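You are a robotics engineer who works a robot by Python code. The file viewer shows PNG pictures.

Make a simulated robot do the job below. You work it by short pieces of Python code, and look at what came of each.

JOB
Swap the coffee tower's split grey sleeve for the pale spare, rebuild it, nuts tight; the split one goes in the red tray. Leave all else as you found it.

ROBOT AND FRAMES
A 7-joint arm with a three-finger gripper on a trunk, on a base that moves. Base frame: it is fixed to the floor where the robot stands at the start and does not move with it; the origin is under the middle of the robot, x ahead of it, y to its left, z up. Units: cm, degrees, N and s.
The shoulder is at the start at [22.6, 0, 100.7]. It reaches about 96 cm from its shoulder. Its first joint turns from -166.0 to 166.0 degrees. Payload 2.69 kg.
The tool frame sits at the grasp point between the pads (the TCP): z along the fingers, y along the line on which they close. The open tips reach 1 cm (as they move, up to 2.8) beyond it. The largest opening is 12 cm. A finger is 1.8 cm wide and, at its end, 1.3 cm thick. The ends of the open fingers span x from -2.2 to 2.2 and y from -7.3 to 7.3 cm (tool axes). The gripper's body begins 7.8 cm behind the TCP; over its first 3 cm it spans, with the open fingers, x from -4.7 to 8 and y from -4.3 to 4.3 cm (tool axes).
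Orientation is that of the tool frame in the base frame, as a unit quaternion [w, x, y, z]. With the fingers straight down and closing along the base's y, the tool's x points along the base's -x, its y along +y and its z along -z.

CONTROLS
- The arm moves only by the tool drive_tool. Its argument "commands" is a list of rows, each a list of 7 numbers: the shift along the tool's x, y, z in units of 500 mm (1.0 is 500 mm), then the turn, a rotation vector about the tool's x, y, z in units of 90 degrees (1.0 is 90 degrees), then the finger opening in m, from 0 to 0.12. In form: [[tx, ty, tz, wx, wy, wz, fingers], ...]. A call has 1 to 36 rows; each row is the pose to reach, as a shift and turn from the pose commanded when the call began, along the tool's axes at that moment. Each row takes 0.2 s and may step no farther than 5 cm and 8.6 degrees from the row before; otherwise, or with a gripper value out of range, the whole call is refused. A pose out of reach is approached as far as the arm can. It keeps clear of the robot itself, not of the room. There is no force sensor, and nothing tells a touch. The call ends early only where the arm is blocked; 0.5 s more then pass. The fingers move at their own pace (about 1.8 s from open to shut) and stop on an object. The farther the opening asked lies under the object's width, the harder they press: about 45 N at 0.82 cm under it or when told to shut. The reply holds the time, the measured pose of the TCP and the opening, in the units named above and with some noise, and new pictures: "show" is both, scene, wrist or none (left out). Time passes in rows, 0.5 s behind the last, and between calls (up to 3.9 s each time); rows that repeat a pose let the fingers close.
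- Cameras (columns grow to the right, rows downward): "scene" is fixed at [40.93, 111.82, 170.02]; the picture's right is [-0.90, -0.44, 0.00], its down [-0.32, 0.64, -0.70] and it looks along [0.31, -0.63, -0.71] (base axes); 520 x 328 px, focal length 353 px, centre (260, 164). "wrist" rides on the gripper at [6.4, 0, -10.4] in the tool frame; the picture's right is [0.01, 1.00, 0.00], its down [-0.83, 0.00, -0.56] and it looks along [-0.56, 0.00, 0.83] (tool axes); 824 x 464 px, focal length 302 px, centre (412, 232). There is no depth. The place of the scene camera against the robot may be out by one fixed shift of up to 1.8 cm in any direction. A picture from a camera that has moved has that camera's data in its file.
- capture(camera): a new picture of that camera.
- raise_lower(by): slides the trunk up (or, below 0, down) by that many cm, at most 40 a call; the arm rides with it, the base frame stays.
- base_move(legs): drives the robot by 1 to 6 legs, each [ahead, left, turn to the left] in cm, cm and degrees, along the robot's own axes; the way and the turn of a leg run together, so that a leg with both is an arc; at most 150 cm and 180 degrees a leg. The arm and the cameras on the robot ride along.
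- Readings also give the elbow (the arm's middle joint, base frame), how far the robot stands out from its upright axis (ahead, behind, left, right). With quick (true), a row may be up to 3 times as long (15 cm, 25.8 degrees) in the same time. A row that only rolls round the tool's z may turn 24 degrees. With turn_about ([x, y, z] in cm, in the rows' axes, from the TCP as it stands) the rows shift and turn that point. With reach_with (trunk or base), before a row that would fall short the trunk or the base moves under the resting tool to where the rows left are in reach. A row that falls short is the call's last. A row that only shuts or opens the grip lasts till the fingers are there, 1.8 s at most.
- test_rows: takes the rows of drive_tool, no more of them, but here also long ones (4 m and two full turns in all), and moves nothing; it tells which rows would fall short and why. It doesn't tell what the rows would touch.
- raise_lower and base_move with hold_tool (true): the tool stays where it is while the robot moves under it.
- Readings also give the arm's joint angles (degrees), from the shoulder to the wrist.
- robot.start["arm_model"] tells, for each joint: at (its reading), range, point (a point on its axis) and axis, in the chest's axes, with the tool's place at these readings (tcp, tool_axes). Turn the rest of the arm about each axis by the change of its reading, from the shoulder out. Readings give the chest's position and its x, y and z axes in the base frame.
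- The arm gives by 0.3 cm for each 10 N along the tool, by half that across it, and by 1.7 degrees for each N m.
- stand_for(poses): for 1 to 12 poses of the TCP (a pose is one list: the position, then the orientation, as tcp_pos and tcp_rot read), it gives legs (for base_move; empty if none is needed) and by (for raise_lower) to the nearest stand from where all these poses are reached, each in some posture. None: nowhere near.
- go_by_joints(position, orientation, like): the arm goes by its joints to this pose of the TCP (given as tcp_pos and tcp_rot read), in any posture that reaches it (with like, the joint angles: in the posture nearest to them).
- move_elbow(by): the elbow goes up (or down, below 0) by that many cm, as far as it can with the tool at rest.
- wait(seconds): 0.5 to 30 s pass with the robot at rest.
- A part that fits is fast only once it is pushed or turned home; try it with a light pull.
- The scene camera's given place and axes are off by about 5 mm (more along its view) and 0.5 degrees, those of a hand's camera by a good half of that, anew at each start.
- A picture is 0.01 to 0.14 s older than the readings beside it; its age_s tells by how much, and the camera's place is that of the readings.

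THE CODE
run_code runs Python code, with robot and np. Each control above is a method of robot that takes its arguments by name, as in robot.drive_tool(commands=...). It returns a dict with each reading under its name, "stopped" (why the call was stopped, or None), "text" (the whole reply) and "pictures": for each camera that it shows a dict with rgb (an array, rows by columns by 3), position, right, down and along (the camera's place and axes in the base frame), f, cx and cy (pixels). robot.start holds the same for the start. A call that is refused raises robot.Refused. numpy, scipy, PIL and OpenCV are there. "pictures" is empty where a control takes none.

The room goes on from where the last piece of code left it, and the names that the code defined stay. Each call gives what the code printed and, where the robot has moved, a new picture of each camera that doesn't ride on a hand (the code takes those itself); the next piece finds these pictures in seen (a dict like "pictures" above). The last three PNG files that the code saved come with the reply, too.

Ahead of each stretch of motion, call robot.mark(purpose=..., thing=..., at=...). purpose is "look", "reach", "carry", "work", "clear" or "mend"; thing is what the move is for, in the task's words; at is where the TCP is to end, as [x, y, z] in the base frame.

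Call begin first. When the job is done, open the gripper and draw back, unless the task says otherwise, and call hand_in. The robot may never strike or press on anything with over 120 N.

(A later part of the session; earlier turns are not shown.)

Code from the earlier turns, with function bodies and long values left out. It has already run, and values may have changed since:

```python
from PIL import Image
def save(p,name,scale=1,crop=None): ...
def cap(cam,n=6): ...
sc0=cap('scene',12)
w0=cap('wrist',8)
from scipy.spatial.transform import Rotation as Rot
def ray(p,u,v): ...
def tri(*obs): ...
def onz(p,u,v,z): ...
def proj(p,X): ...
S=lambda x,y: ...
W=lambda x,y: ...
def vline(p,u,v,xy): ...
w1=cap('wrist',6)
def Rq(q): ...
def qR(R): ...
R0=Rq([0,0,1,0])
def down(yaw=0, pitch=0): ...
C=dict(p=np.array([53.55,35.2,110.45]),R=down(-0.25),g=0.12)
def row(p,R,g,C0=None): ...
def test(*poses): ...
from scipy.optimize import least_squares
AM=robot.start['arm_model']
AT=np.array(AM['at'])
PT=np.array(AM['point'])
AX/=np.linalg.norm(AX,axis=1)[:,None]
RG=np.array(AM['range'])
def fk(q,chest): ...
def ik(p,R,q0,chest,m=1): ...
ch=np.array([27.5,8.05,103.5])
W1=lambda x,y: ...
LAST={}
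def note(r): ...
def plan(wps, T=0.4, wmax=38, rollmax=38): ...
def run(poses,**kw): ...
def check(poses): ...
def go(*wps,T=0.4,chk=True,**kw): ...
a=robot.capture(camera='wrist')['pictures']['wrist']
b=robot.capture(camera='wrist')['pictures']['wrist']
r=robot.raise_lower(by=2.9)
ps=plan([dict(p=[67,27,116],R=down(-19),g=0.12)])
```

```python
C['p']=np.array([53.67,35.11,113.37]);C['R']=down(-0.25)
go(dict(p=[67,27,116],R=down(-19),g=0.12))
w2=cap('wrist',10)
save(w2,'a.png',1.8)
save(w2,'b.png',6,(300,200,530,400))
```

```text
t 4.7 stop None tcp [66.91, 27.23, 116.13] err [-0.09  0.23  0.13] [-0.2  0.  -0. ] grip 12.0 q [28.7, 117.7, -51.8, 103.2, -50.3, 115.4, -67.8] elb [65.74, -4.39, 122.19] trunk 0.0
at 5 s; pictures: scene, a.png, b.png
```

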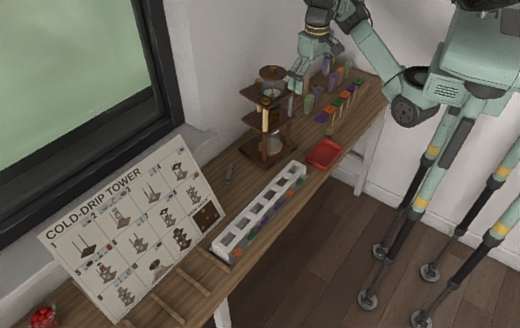

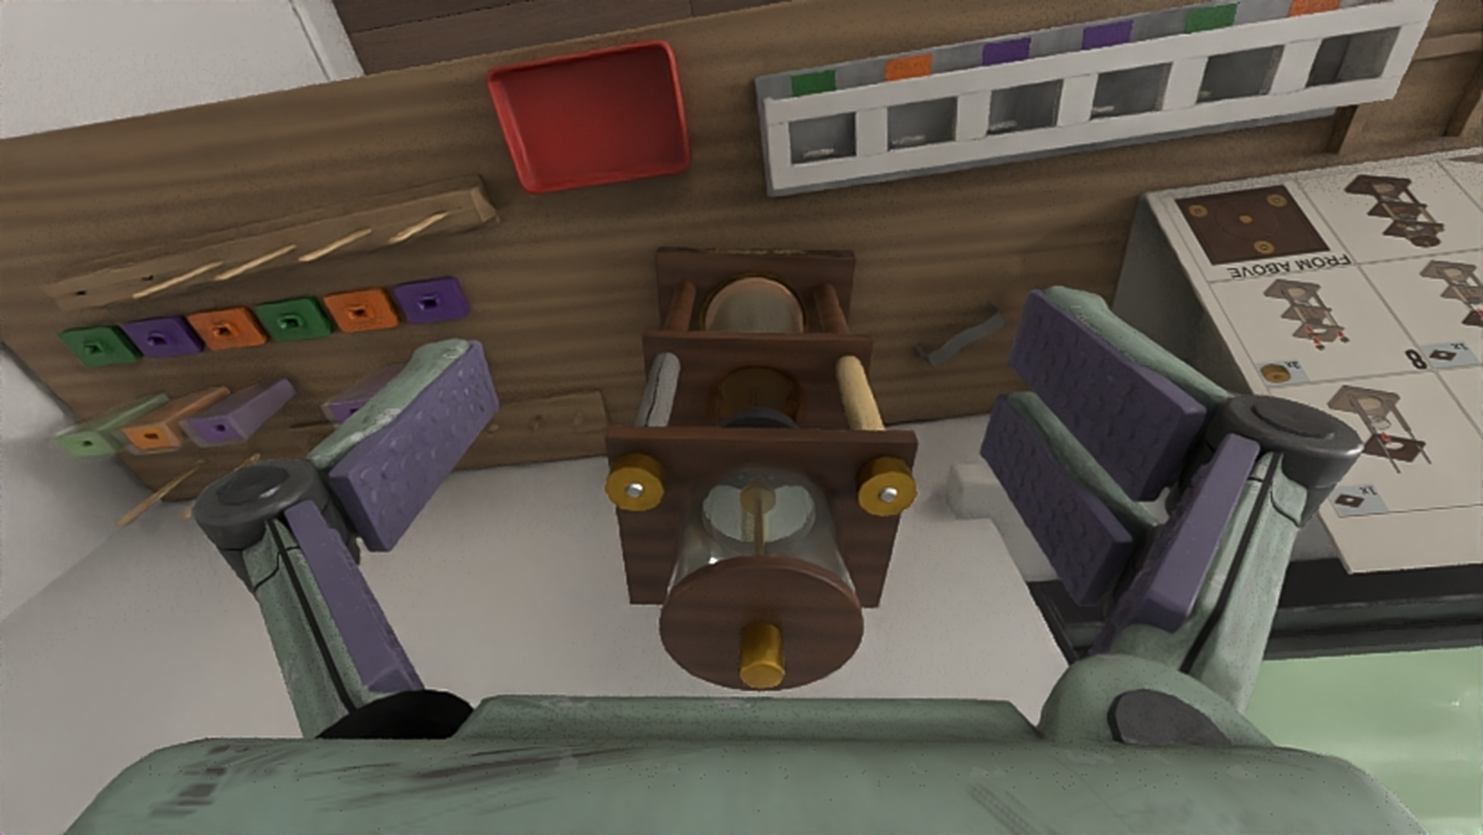

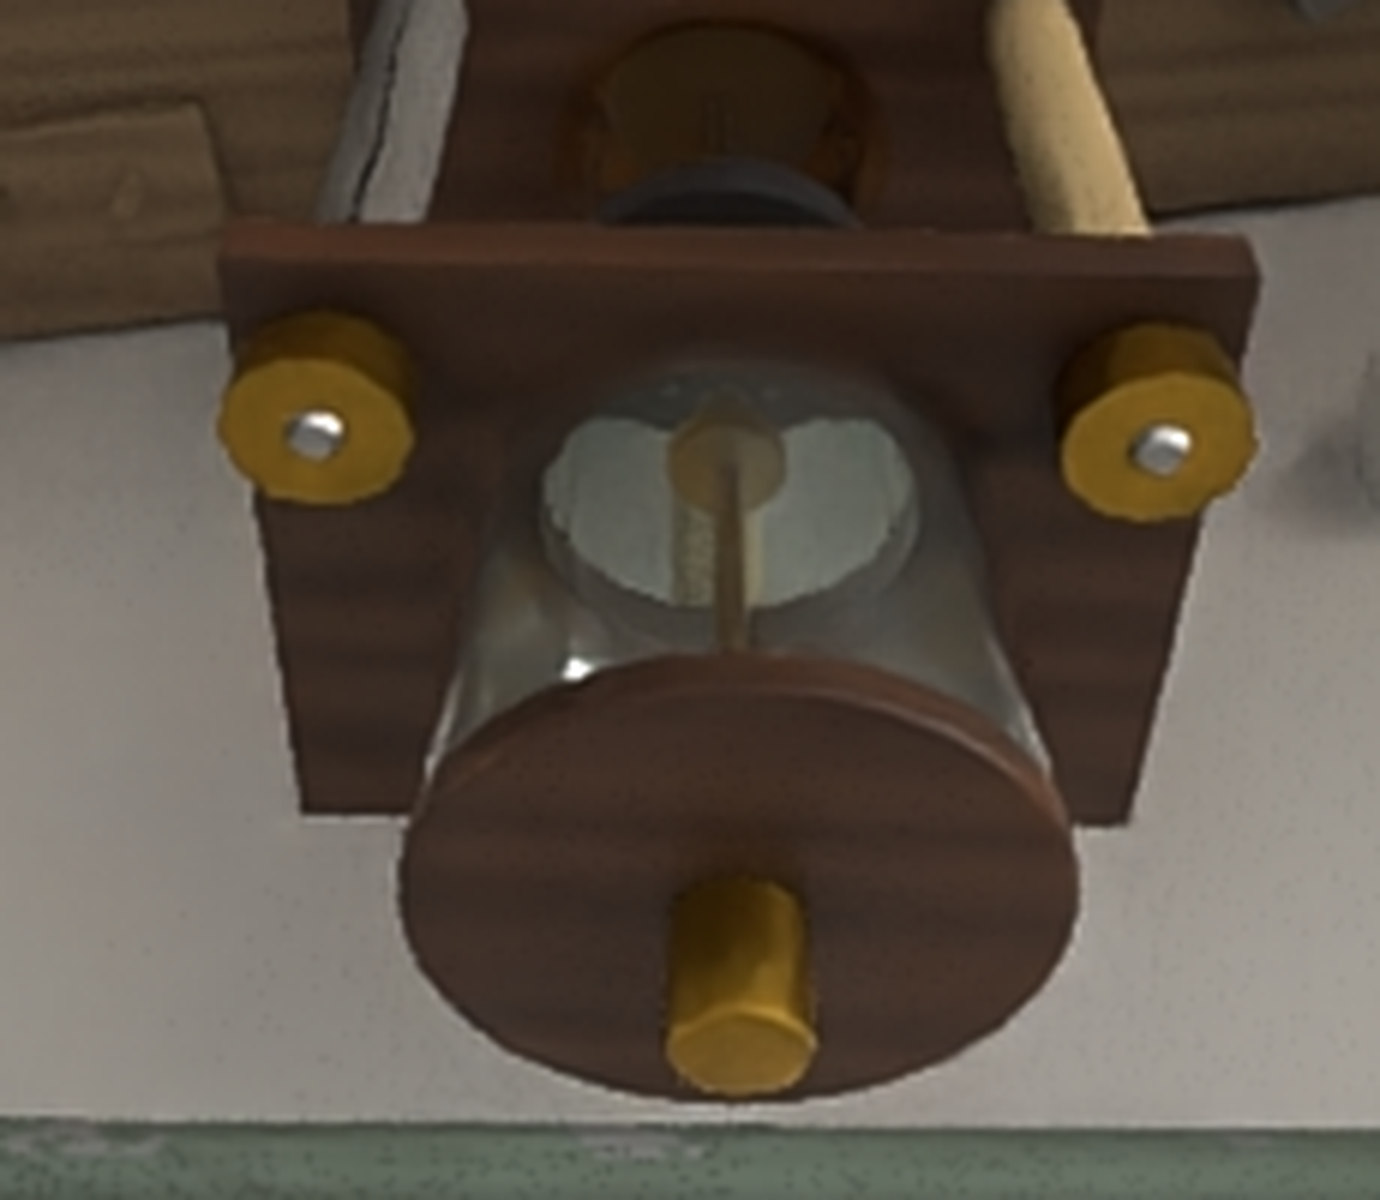

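```python
im=Image.fromarray(w2['rgb']).crop((630,80,824,320)).rotate(180).resize((194*6,240*6),Image.LANCZOS);im.save('a.png')
sc2=cap('scene',30)
import cv2
src=np.float32([[25+72/6,125+668/6],[25+928/6,125+55/6],[25+1205/6,125+545/6],[25+545/6,125+1200/6]])
H=cv2.getPerspectiveTransform(src,np.float32([[0,0],[1400,0],[1400,1000],[0,1000]]))
Image.fromarray(cv2.warpPerspective(sc2['rgb'],H,(1400,1000),flags=cv2.INTER_CUBIC)).save('b.png')
save(w2,'c.png',6,(150,120,380,290))
```

```text
at 5 s; pictures: a.png, b.png, c.png
```

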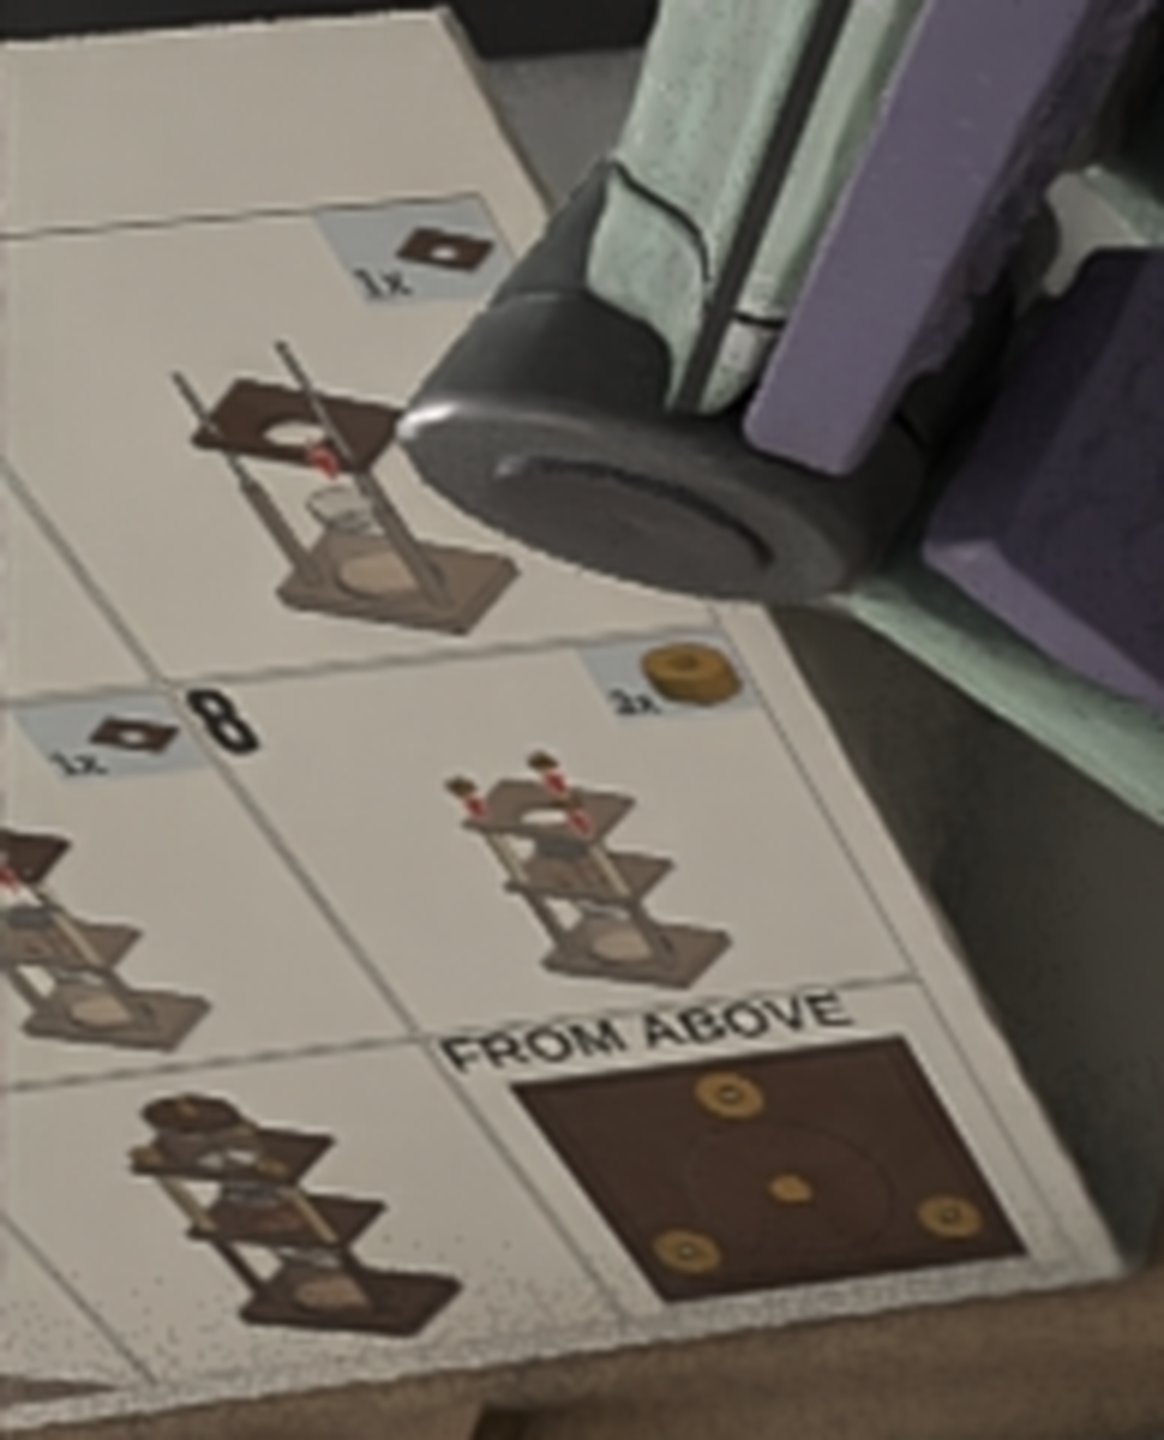

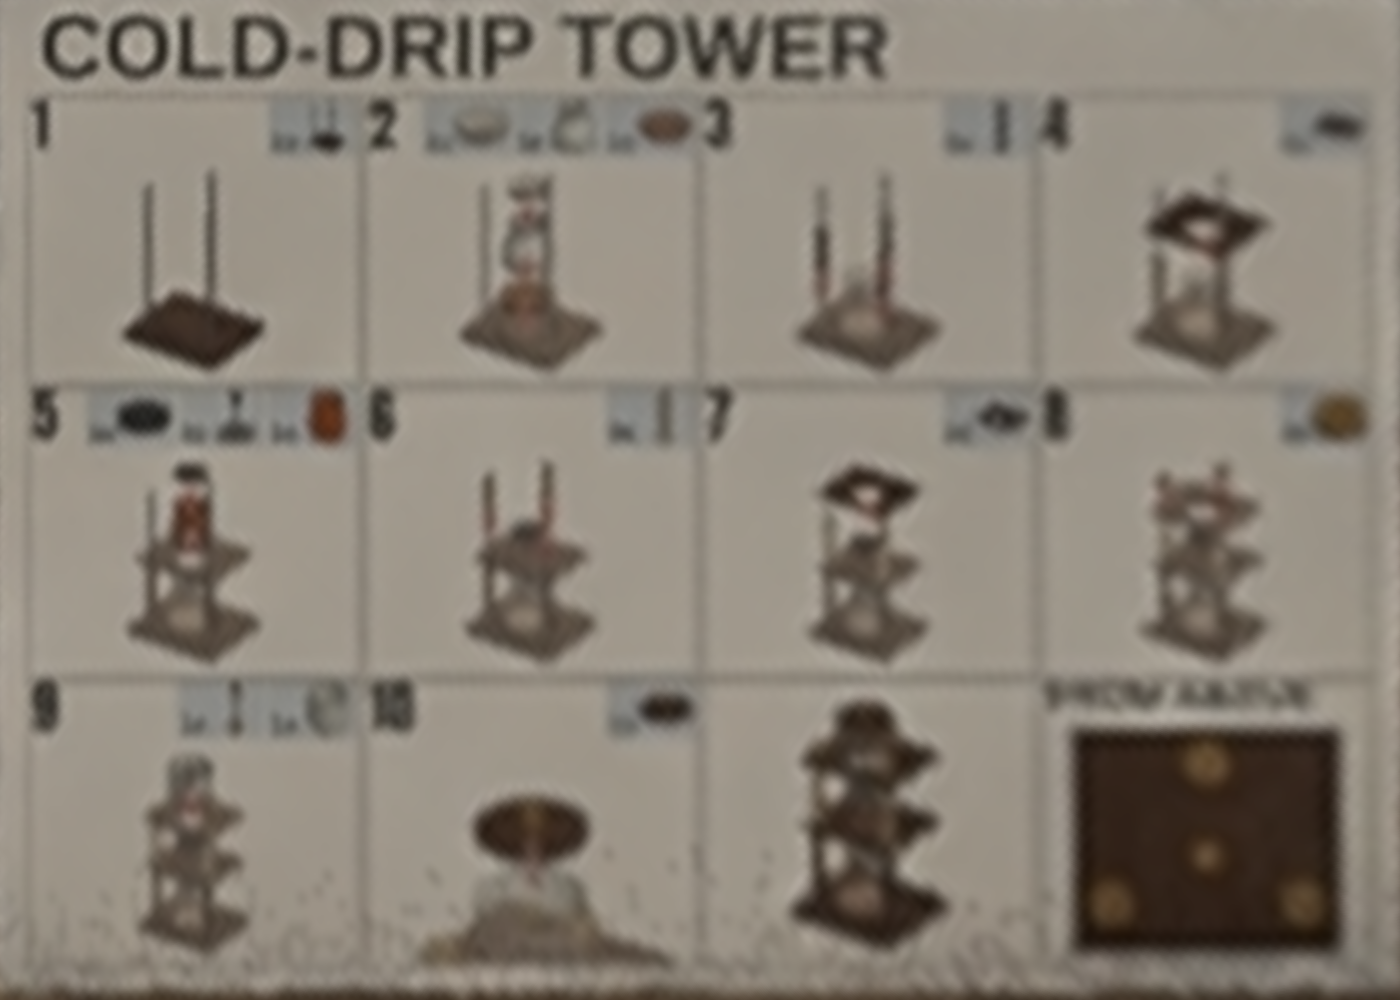

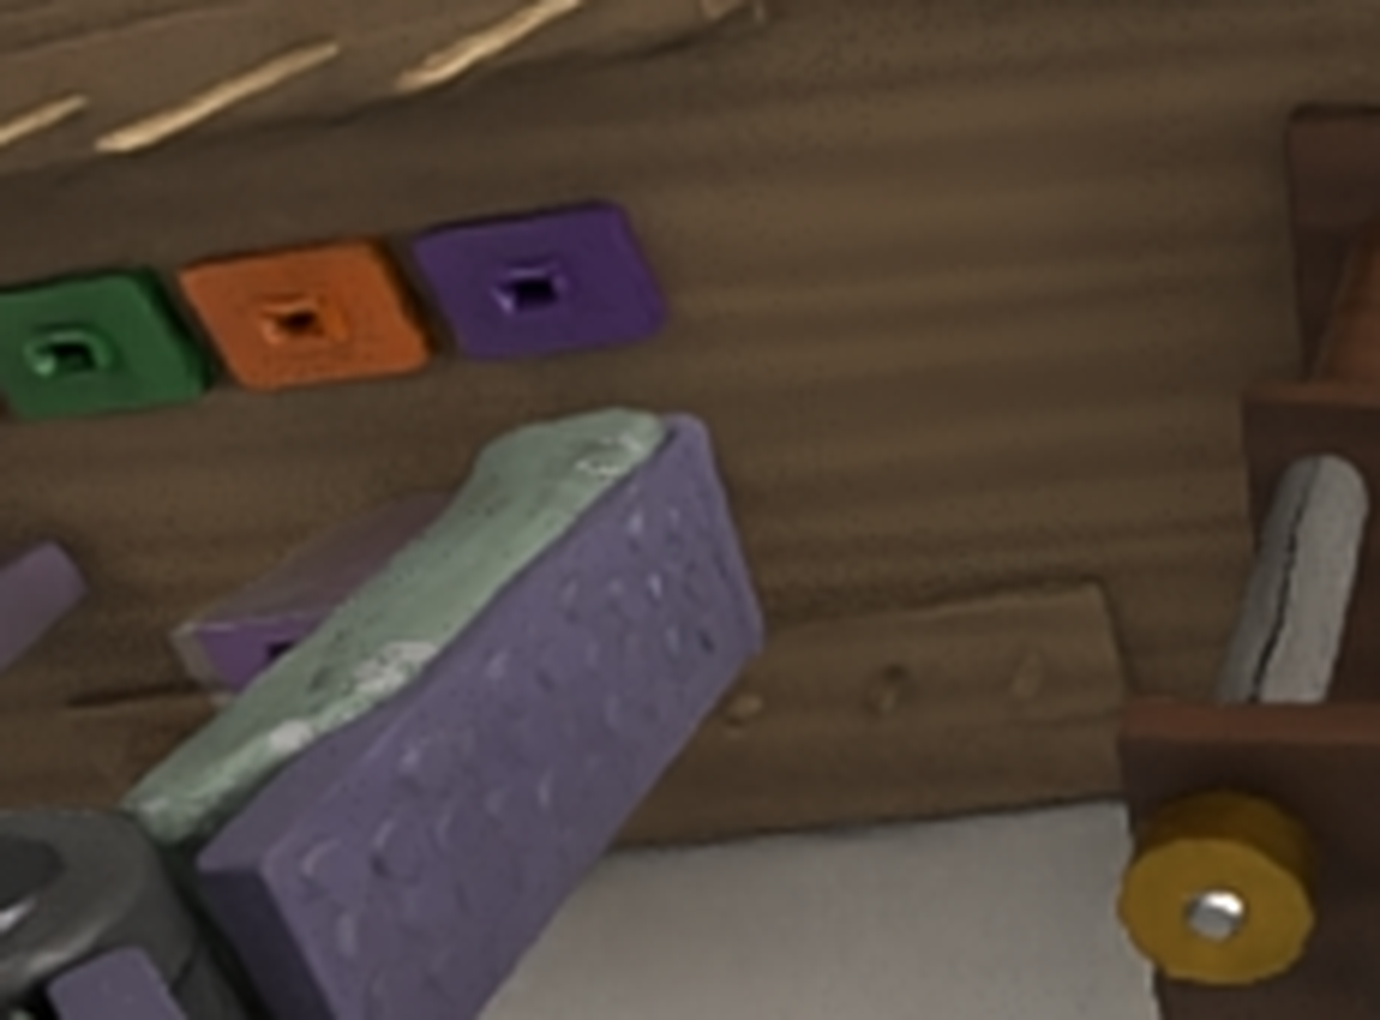

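```python
W2=lambda x,y:(w2,300+x/6,200+y/6)
W2a=lambda x,y:(w2,x/1.8,y/1.8)
print('knob top',tri(W2(741,1053),S(466,181)))
print('nutR top',tri(W2(316,432),S(617,312)))
print('nutL top',tri(W2(1158,447),S(405,436)))
print('valve',tri(W2(728,460),S(455,400)))
print('plate FL',tri(W2(1261,277),S(412,498)),'FR',tri(W2(220,260),S(668,345)),'BL',tri(W2(1130,825),S(195,372)))
print('baseFL',tri(W1(1013,292),W(972,485),W2a(855,256)),'baseFR',tri(W1(502,147),W(632,398),W2a(657,252)))
print('midFL',tri(W1(945,635),W(968,765),W2a(871,341)),'midFR',tri(W1(352,498),W(602,690),W2a(644,337)))
for z in (104.5,105):
    P=[onz(*W2(*a),z) for a in [(220,260),(1261,277),(1130,825),(302,812)]];print(z,P,[round(np.linalg.norm(P[i]-P[i-1]),2) for i in range(4)])
def ortho(p,z,x0=45,x1=105,y0=-35,y1=65,s=14):
    ys=y1-np.arange(int((y1-y0)*s))/s;xs=x1-np.arange(int((x1-x0)*s))/s
    X,Y=np.meshgrid(xs,ys,indexing='ij');uv=proj(p,np.c_[X.ravel(),Y.ravel(),np.full(X.size,z)]).reshape(*X.shape,2).astype(np.float32)
    im=cv2.remap(p['rgb'],uv[...,0]-.5,uv[...,1]-.5,cv2.INTER_CUBIC)
    im=np.clip(im*1.5,0,255).astype(np.uint8)
    st=5 if s<30 else 1
    for x in range(int(np.ceil(x0/st))*st,int(x1)+1,st):
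        r=int((x1-x)*s);im[max(r,0):r+1,::3]=(0,255,255);cv2.putText(im,str(x),(2,r-2),0,.45,(255,255,0),1)
    for y in range(int(np.ceil(y0/st))*st,int(y1)+1,st):
        c=int((y1-y)*s);im[::3,max(c,0):c+1]=(0,255,255);cv2.putText(im,str(y),(c+2,12),0,.45,(255,255,0),1)
    return im
save(ortho(w2,78.7),'a.png');save(ortho(w1,78.7),'b.png')
```

```text
knob top (array([ 80.06,  23.62, 114.15]), [0.31, 0.31])
nutR top (array([ 75.34,  18.91, 106.81]), [0.17, 0.17])
nutL top (array([ 79.42,  30.24, 106.73]), [0.22, 0.22])
valve (array([ 80.27,  23.58, 103.92]), [0.13, 0.13])
plate FL (array([ 78.07,  32.26, 105.45]), [0.09, 0.09]) FR (array([ 73.25,  18.07, 105.23]), [0.03, 0.03]) BL (array([ 89.68,  28.24, 105.36]), [0.19, 0.19])
baseFL (array([77.17, 33.48, 80.9 ]), [0.03, 0.21, 0.18]) baseFR (array([71.67, 17.65, 80.67]), [0.05, 0.32, 0.29])
midFL (array([78.1 , 32.09, 94.41]), [0.03, 0.07, 0.07]) midFR (array([73.12, 18.19, 94.48]), [0.14, 0.06, 0.16])
104.5 [array([ 73.72,  17.67, 104.5 ]), array([ 78.97,  32.39, 104.5 ]), array([ 91.18,  28.14, 104.5 ]), array([ 85.86,  13.36, 104.5 ])] [np.float64(12.88), np.float64(15.63), np.float64(12.93), np.float64(15.71)]
105 [array([ 73.43,  17.94, 105.  ]), array([ 78.55,  32.32, 105.  ]), array([ 90.49,  28.16, 105.  ]), array([ 85.29,  13.72, 105.  ])] [np.float64(12.59), np.float64(15.26), np.float64(12.64), np.float64(15.35)]
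at 5 s; pictures: a.png, b.png
```

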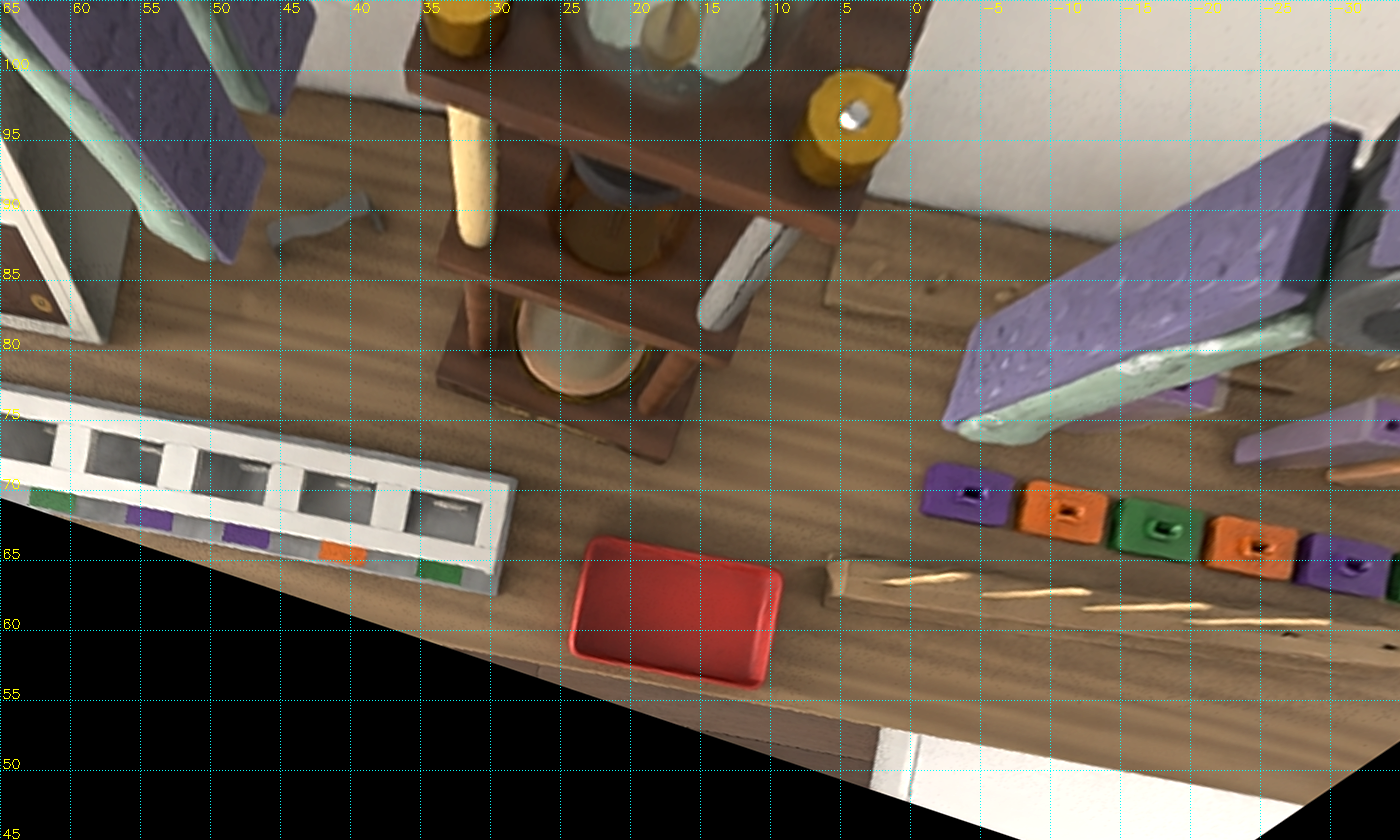

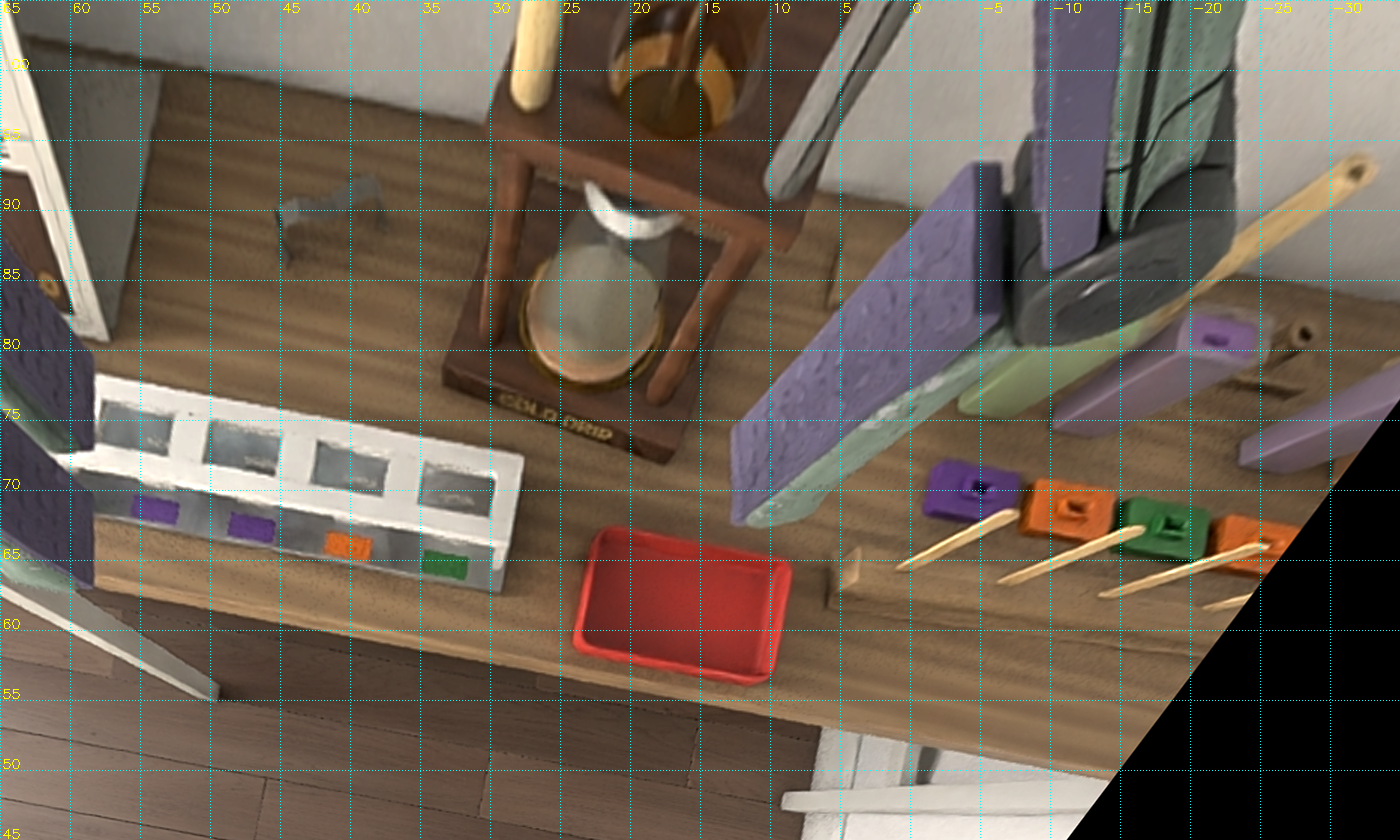

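```python
def camintool(p):
    Ri=C['R'].inv();return Ri.apply(p['position']-C['p']).round(3),[Ri.apply(p[k]).round(4) for k in('right','down','along')]
print(camintool(w2))
CAM=dict(position=np.array([6.41,-0.03,-10.44]),right=np.array([0.0051,1,0.0008]),down=np.array([-0.8317,0.0046,-0.5553]),along=np.array([-0.5553,0.0022,0.8317]),f=301.8,cx=412,cy=232)
def ony(u,v,y):
    o,d=ray(CAM,u,v);return (o+d*(y-o[1])/d[1]).round(2)
for a in [(478,342),(498,405),(385,550),(332,475)]: print('single',ony(a[0]/1.8,a[1]/1.8,-6))
for a in [(1030,292),(1011,362),(997,397),(981,452),(1145,500),(1205,412)]: print('pair',ony(a[0]/1.8,a[1]/1.8,6))
def circ(c,r,z,n=72):
    t=np.linspace(0,2*np.pi,n);return np.c_[c[0]+r*np.cos(t),c[1]+r*np.sin(t),np.full(n,z)]
def over(p,curves,name,crop,scale,gain=1.3):
    im=Image.fromarray(p['rgb']).crop(crop);im=np.array(im.resize((int(im.width*scale),int(im.height*scale)),Image.BICUBIC))
    im=np.clip(im*float(gain),0,255).astype(np.uint8)
    for cv in curves:
        uv=(proj(p,np.atleast_2d(cv)).reshape(-1,2)-np.array(crop[:2]))*scale
        if len(uv)==1: cv2.drawMarker(im,tuple(int(x) for x in uv[0].round()),(0,255,255),cv2.MARKER_CROSS,12,1)
        else: cv2.polylines(im,[(uv*16).round().astype(np.int32)],False,(0,255,255),1,cv2.LINE_AA,4)
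    Image.fromarray(im).save(name)
TC=np.array([80.35,23.4])
cs=[circ(TC,.85,114.3),circ(TC,.85,112),circ(TC,4.3,112),circ(TC,4.1,111.3),circ(TC,3.8,105.3),circ(TC,2.8,105.3),circ(TC,.9,104),circ([75.4,18.95],1.35,106.8),circ([75.4,18.95],1.35,105.3),circ([79.45,30.3],1.35,106.8)]
over(w2,cs,'a.png',(320,220,530,400),7)
over(sc2,cs,'b.png',(230,55,310,125),14)
```

```text
(array([  6.559,   0.037, -10.45 ]), [array([0.0083, 1.    , 0.0016]), array([-0.8315,  0.0078, -0.5555]), array([-0.5555,  0.0032,  0.8315])])
single [ 0.95 -6.    0.77]
single [-0.79 -6.    0.85]
single [-0.55 -6.   -4.08]
single [ 1.27 -6.   -4.3 ]
pair [2.33 6.   0.45]
pair [0.74 6.   0.33]
pair [-0.25  6.    0.46]
pair [-1.83  6.    0.4 ]
pair [ 0.93  6.   -4.39]
pair [ 2.59  6.   -4.53]
at 5 s; pictures: a.png, b.png
```

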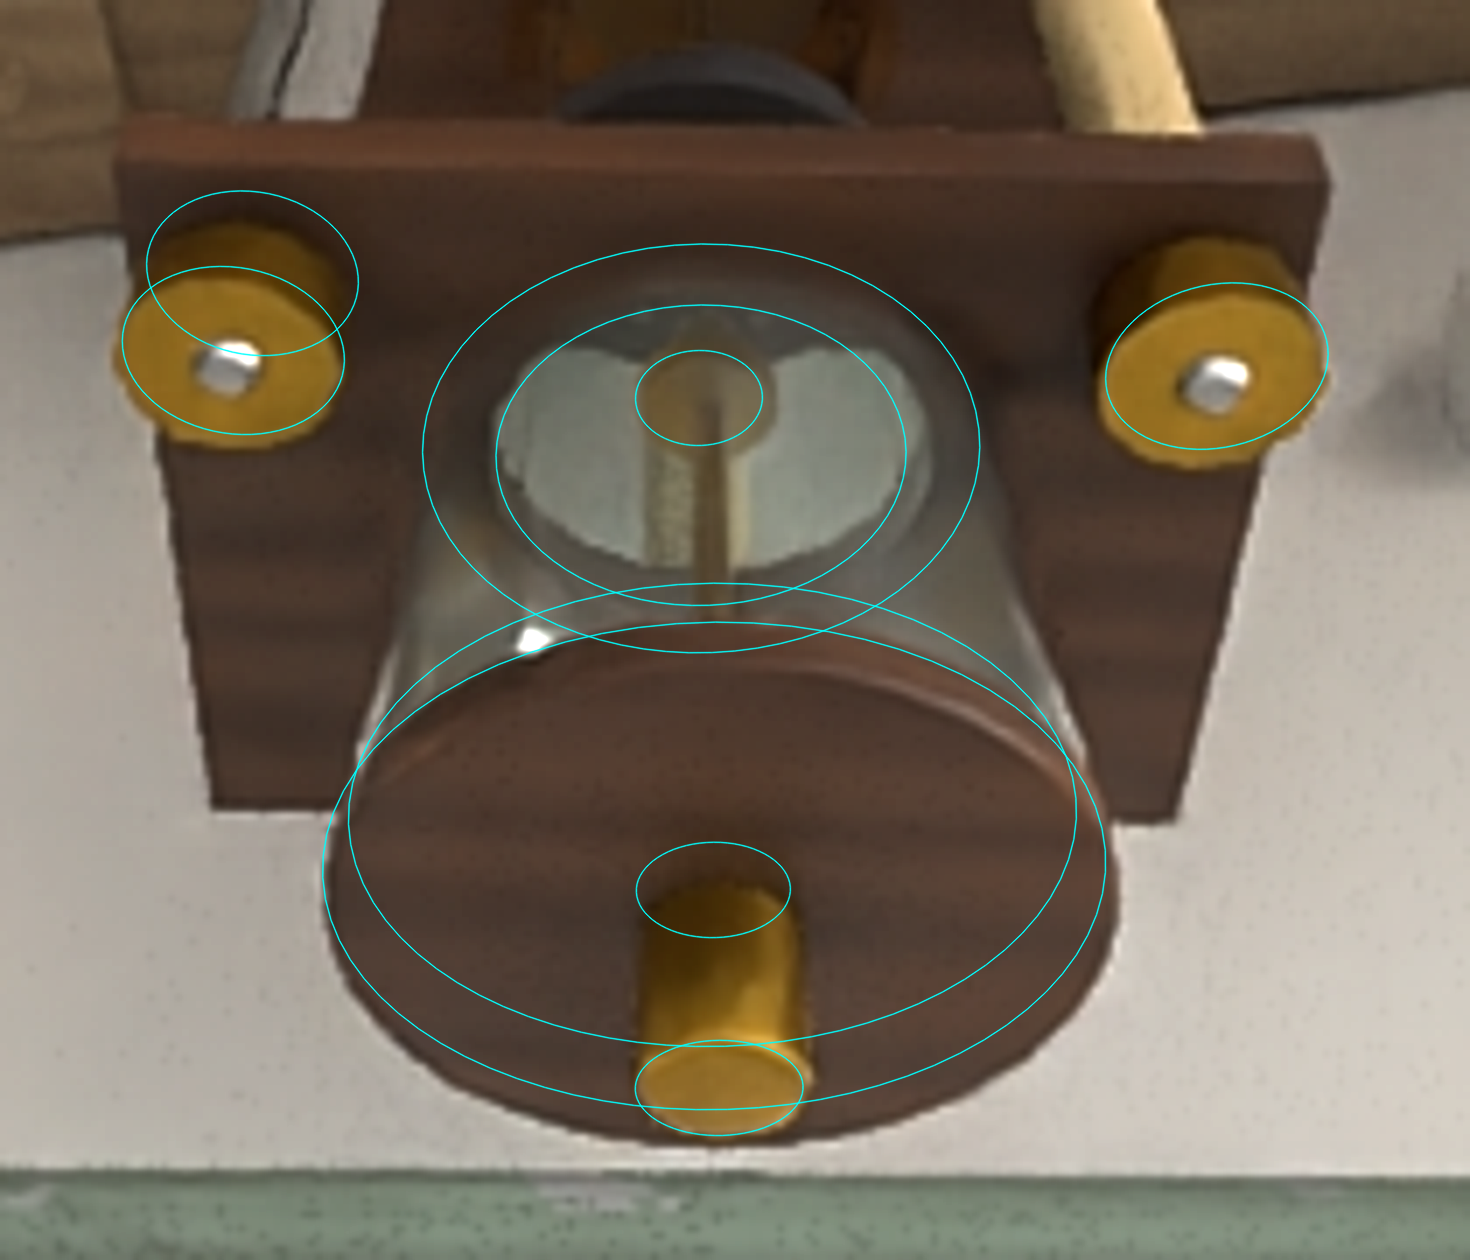

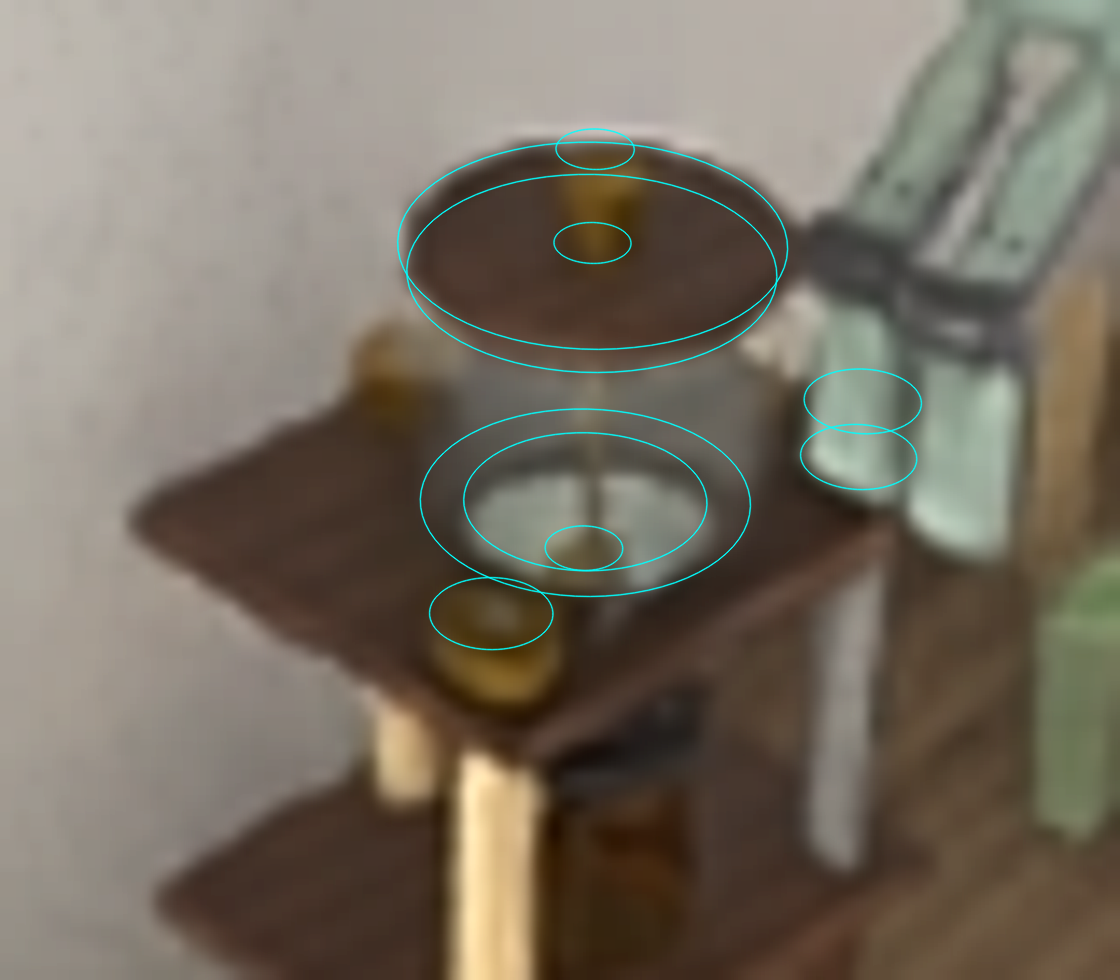

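```python
robot.mark(purpose='reach',thing="lid's knob",at=[80.3,23.5,115])
go(dict(p=[80.3,23.5,116.4],R=down(-19),g=0.055,v=11))
w3=cap('wrist',10);print(camintool(w3))
save(w3,'a.png',1.8)
over(w3,cs,'b.png',(270,60,560,320),5)
```

```text
t 6.9 stop None tcp [80.34, 23.65, 116.45] err [0.04 0.15 0.05] [-0.1  0.4  0.4] grip 5.51 q [29.9, 120.1, -64.3, 83.7, -59.4, 115.6, -93.6] elb [65.33, -4.4, 123.06] trunk 0.0
(array([  6.226,  -0.039, -10.53 ]), [array([0.0098, 0.9999, 0.0028]), array([-0.833 ,  0.0096, -0.5532]), array([-0.5532,  0.003 ,  0.833 ])])
at 7 s; pictures: scene, a.png, b.png
```

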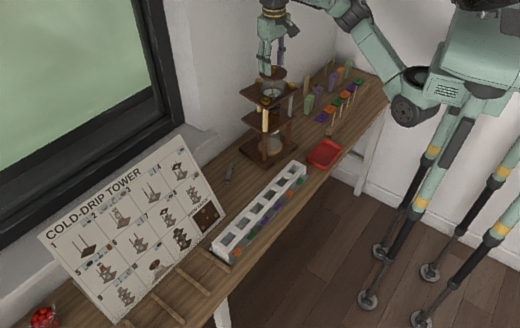

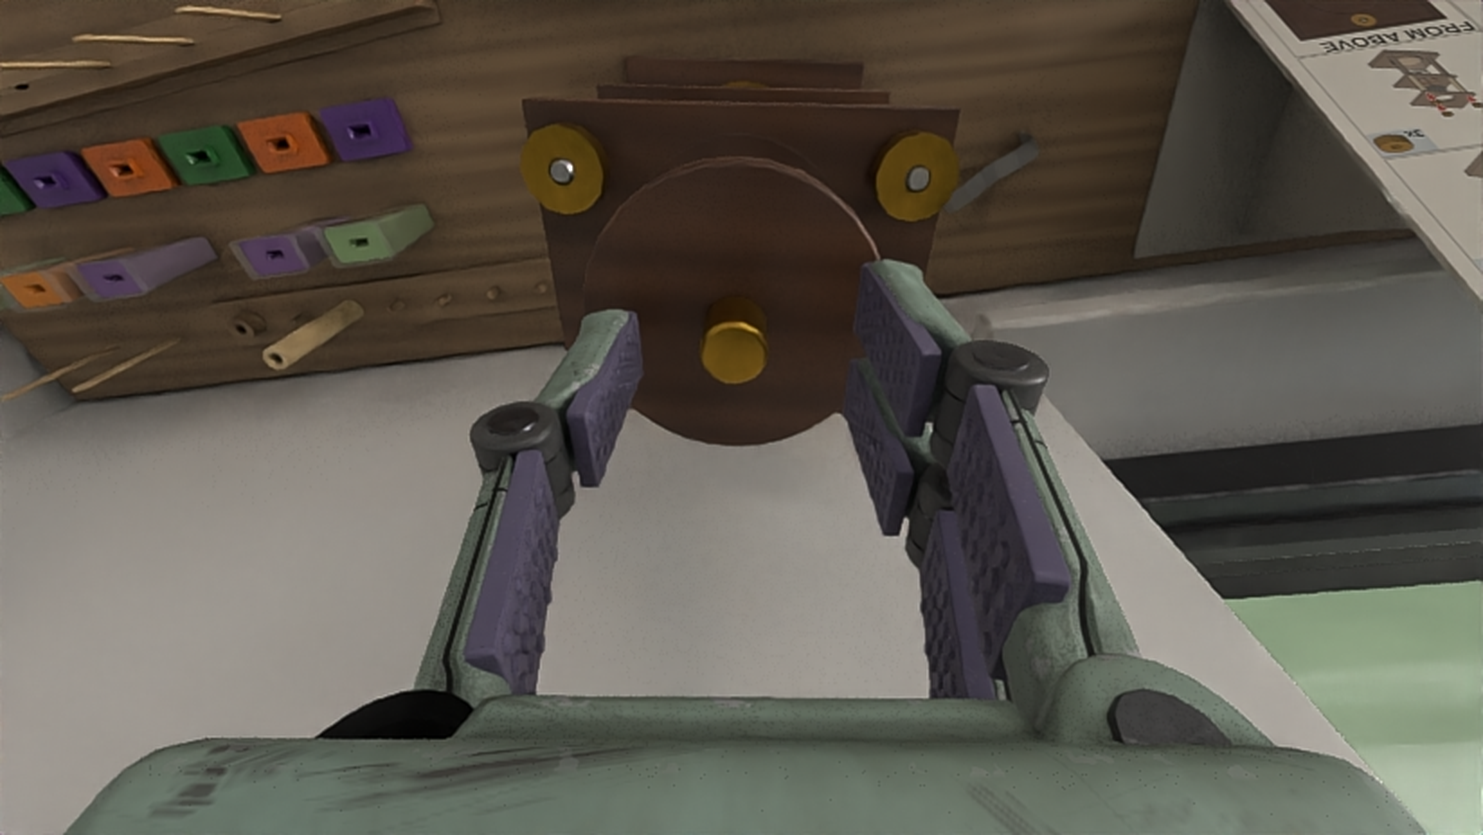

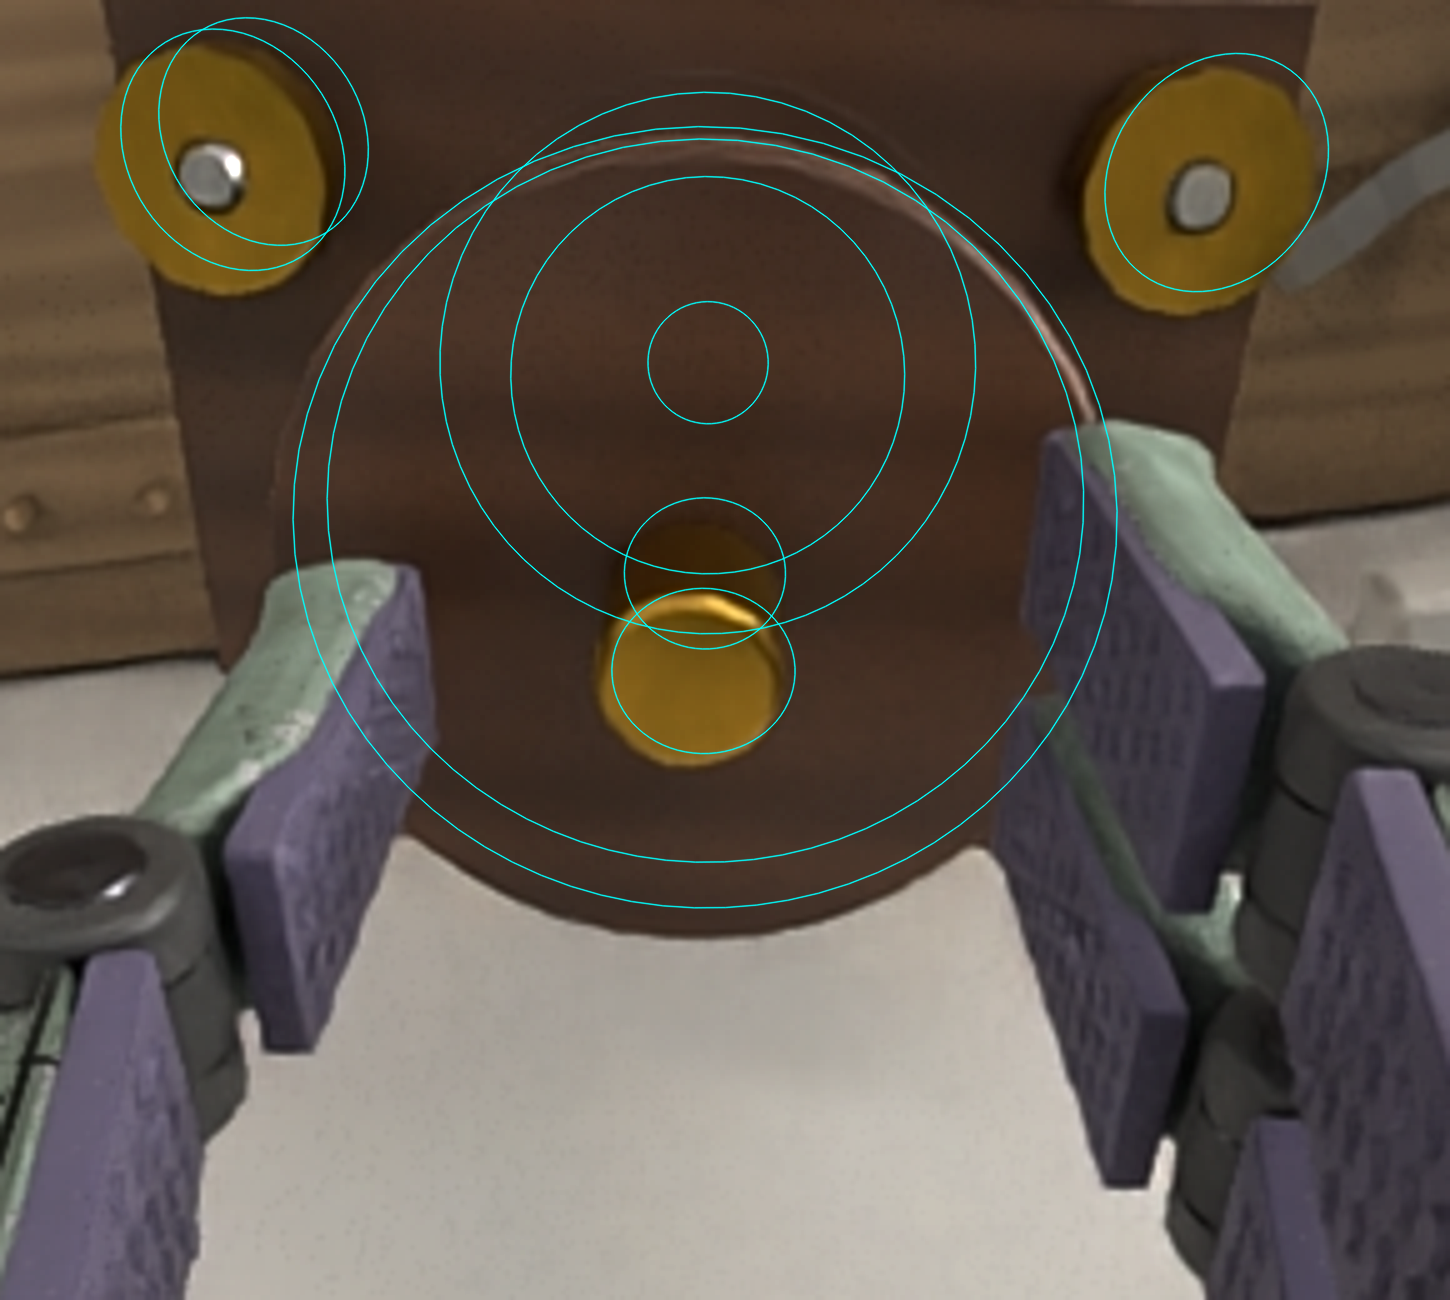

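```python
Rc0=np.array([CAM['right'],CAM['down'],CAM['along']]).T
u_,_,v_=np.linalg.svd(Rc0);Rc0=u_@v_
CP0=np.array([6.40,-0.03,-10.46])
def toolpose(p,cmd=None,rd=None):
    Rcam=np.array([p['right'],p['down'],p['along']]).T
    R=Rot.from_matrix(Rcam@Rc0.T);Ps=[p['position']-R.apply(CP0)];Rs=[R];w=[1]
    if rd is not None: Ps.append(np.array(rd[0]));Rs.append(Rq(rd[1]));w.append(1)
    if cmd is not None: Ps.append(np.array(cmd[0],float));Rs.append(cmd[1]);w.append(1)
    return np.average(Ps,0,w),Rot.concatenate(Rs).mean(w)
V={}
V['w0']=toolpose(w0,None,([38.5,27.23,110.48],[0,0,1,0]))
V['w1']=toolpose(w1,([53.65,35.1,110.45],down(-.2)),([53.62,35.15,110.39],[0,0.002,1,0]))
V['w2']=toolpose(w2,([67,27,116],down(-19)),([66.91,27.23,116.13],qR(down(-19))))
V['w3']=toolpose(w3,(C['p'],C['R']),(LAST['tcp_pos'],LAST['tcp_rot']))
IM=dict(w0=w0,w1=w1,w2=w2,w3=w3)
OB=[]
def ob(name,view,u,v,s=0.5): OB.append((name,view,u,v,s))
def obs(view,crop,scale,s=0.5,**k):
    for n,(x,y) in k.items(): ob(n,view,crop[0]+x/scale,crop[1]+y/scale,s)
obs('w3',(270,60),5,.4,knob=(690,686),rodR=(211,176),rodL=(1202,197))
obs('w3',(0,0),1.8,.7,pFR=(523,99),pFL=(959,109),mFR=(598,85),mFL=(889,92),bFR=(626,58),bFL=(863,64),spare=(274,358),holder=(242,327),purple=(358,131),orange=(283,144),green=(199,157))
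obs('w2',(300,200),6,.4,knob=(741,1055),rodR=(314,439),rodL=(1160,456),pFL=(1261,277),pFR=(220,260),pBL=(1130,825),pBR=(302,812))
obs('w2',(0,0),1.8,.7,bFL=(855,256),bFR=(657,252),mFL=(871,341),mFR=(644,337),purple=(429,302),orange=(360,312),green=(290,321))
obs('w1',(200,190),5,.6,bFL=(1013,292),bFR=(502,147),mFL=(945,635),mFR=(352,498))
obs('w1',(0,0),1.8,.8,spare=(138,547),holder=(104,462),purple=(288,363),orange=(199,351),green=(118,337))
obs('w0',(200,190),4,.7,bFL=(972,485),bFR=(632,398),mFL=(968,765),mFR=(602,690))
obs('sc',(215,45),8,.7,knob=(466,181),rodR=(617,310),rodL=(405,434),rodB=(345,276),pFL=(412,498),pFR=(668,345),pBL=(195,372),bFL=(405,960),bFR=(660,803),spare=(738,245),holder=(805,322))
FO=[] # finger observations: side(-1/1), xindex, end(0 tip/1 base), opening, u,v
def fo(crop,scale,op,items):
    for (sd,xi,en,x,y) in items: FO.append((sd,xi,en,op,crop[0]+x/scale,crop[1]+y/scale))
fo((270,60),5,5.5,[(-1,(0,1),0,415,568),(-1,(0,-1),0,437,740),(1,(1,1),0,1047,435),(1,(1,-1),0,1022,615),(1,(-1,1),0,1012,700),(1,(-1,-1),0,997,840),(-1,(0,1),1,272,855),(-1,(0,-1),1,312,1050),(1,(1,1),1,1215,687),(1,(-1,1),1,1147,1012),(1,(-1,-1),1,1105,1185)])
fo((0,0),1.8,12.0,[(-1,(0,1),0,478,342),(-1,(0,-1),0,498,405),(1,(1,1),0,1030,292),(1,(1,-1),0,1011,362),(1,(-1,1),0,997,397),(1,(-1,-1),0,981,452)])
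X={};CAL=np.zeros(6);SCAL=np.zeros(6);DV={}
def camof(pose,cal):
    R=pose[1].as_matrix()@Rot.from_rotvec(np.radians(cal[3:])).as_matrix()@Rc0
    return dict(position=pose[0]+pose[1].apply(CP0+cal[:3]),right=R[:,0],down=R[:,1],along=R[:,2],f=301.8,cx=412,cy=232)
def scam(cal):
    Rr=Rot.from_rotvec(np.radians(cal[3:]))
    return dict(position=sc0['position']+cal[:3],right=Rr.apply(sc0['right']),down=Rr.apply(sc0['down']),along=Rr.apply(sc0['along']),f=353.4,cx=260,cy=164)
def vpose(v,d): return (V[v][0]+d[:3],Rot.from_rotvec(np.radians(d[3:]))*V[v][1])
EXTRA=[]
def bundle(show=True):
    global CAL,SCAL
    names=sorted({o[0] for o in OB if sum(q[0]==o[0] for q in OB)>1});vs=sorted({o[1] for o in OB}-{'sc'});ops=sorted({f[3] for f in FO})
    for n in names:
        if n not in X: X[n]=tri(*[((scam(SCAL) if o[1]=='sc' else camof(V[o[1]],CAL)),o[2],o[3]) for o in OB if o[0]==n])[0]
    x0=np.r_[CAL,SCAL,np.concatenate([DV.get(v,np.zeros(6)) for v in vs]),np.concatenate([X[n] for n in names]),.85,1.3,4.5,0,[2.]*len(ops)]
    def unpack(x):
        i=12+6*len(vs);j=i+3*len(names)
        return x[:6],x[6:12],dict(zip(vs,x[12:i].reshape(-1,6))),dict(zip(names,x[i:j].reshape(-1,3))),x[j:]
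    def f(x,det=False):
        cal,sc,dv,P,fg=unpack(x);cams={v:camof(vpose(v,dv[v]),cal) for v in vs};cams['sc']=scam(sc)
        r=[cal/[.3,.3,.3,.35,.35,.35],sc/[1,1,1,.5,.5,.5]]+[dv[v]/[.06,.06,.06,.12,.12,.12] for v in vs]
        for n,v,u,w,s in OB:
            if n in P:
                e=(proj(cams[v],P[n])-[u,w])/s;r.append(e)
                if det and np.abs(e).max()>2: print('  big',n,v,(e*s).round(1))
        c=camof((np.zeros(3),Rot.identity()),cal)
        for sd,xi,en,op,u,w in FO:
            r.append((proj(c,[xi[0]*fg[1]+xi[1]*fg[0],sd*(op/2+fg[3]),fg[4+ops.index(op)]-en*fg[2]])-[u,w])/1.5)
        r.append([fg[3]/.1])
        for e in EXTRA: r.append(e(P))
        return np.concatenate(r)
    s=least_squares(f,x0,loss='soft_l1',f_scale=2);f(s.x,True)
    CAL,SCAL,dv,P,fg=unpack(s.x);X.update(P);DV.update(dv)
    if show:
        print('cal',CAL.round(2),'scene',SCAL.round(2),'fingers',fg.round(2),ops,'cost',round(s.cost,1))
        for n in names: print(n,X[n].round(2))
def cam(v):
    c=camof(vpose(v,DV.get(v,np.zeros(6))),CAL);c['rgb']=IM[v]['rgb'];return c
bundle()
```

```text
big purple w3 [ 1.5 -0.1]
  big orange w1 [1.6 0.1]
  big green w1 [-3.  0.]
  big bFL sc [0.1 2. ]
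cal [ 0.01 -0.1   0.09  0.05 -0.05 -0.11] scene [-0.15  0.72  1.09 -0.01  0.14  0.  ] fingers [0.86 1.3  4.88 0.17 2.8  0.97] [5.5, 12.0] cost 41.3
bFL [77.33 33.42 80.77]
bFR [71.73 17.61 80.67]
green [ 66.98 -17.44  79.53]
holder [ 79.44 -25.09  80.51]
knob [ 80.24  23.31 114.38]
mFL [78.06 32.06 94.45]
mFR [73.1  18.14 94.57]
orange [ 68.29 -10.78  79.45]
pBL [ 89.88  27.98 105.43]
pFL [ 78.02  32.02 105.62]
pFR [ 73.07  18.08 105.6 ]
purple [69.47 -4.22 79.39]
rodL [ 79.37  30.   107.24]
rodR [ 75.41  18.74 107.13]
spare [ 81.23 -14.84  89.54]
at 7 s; pictures: none, as the robot has not moved
```

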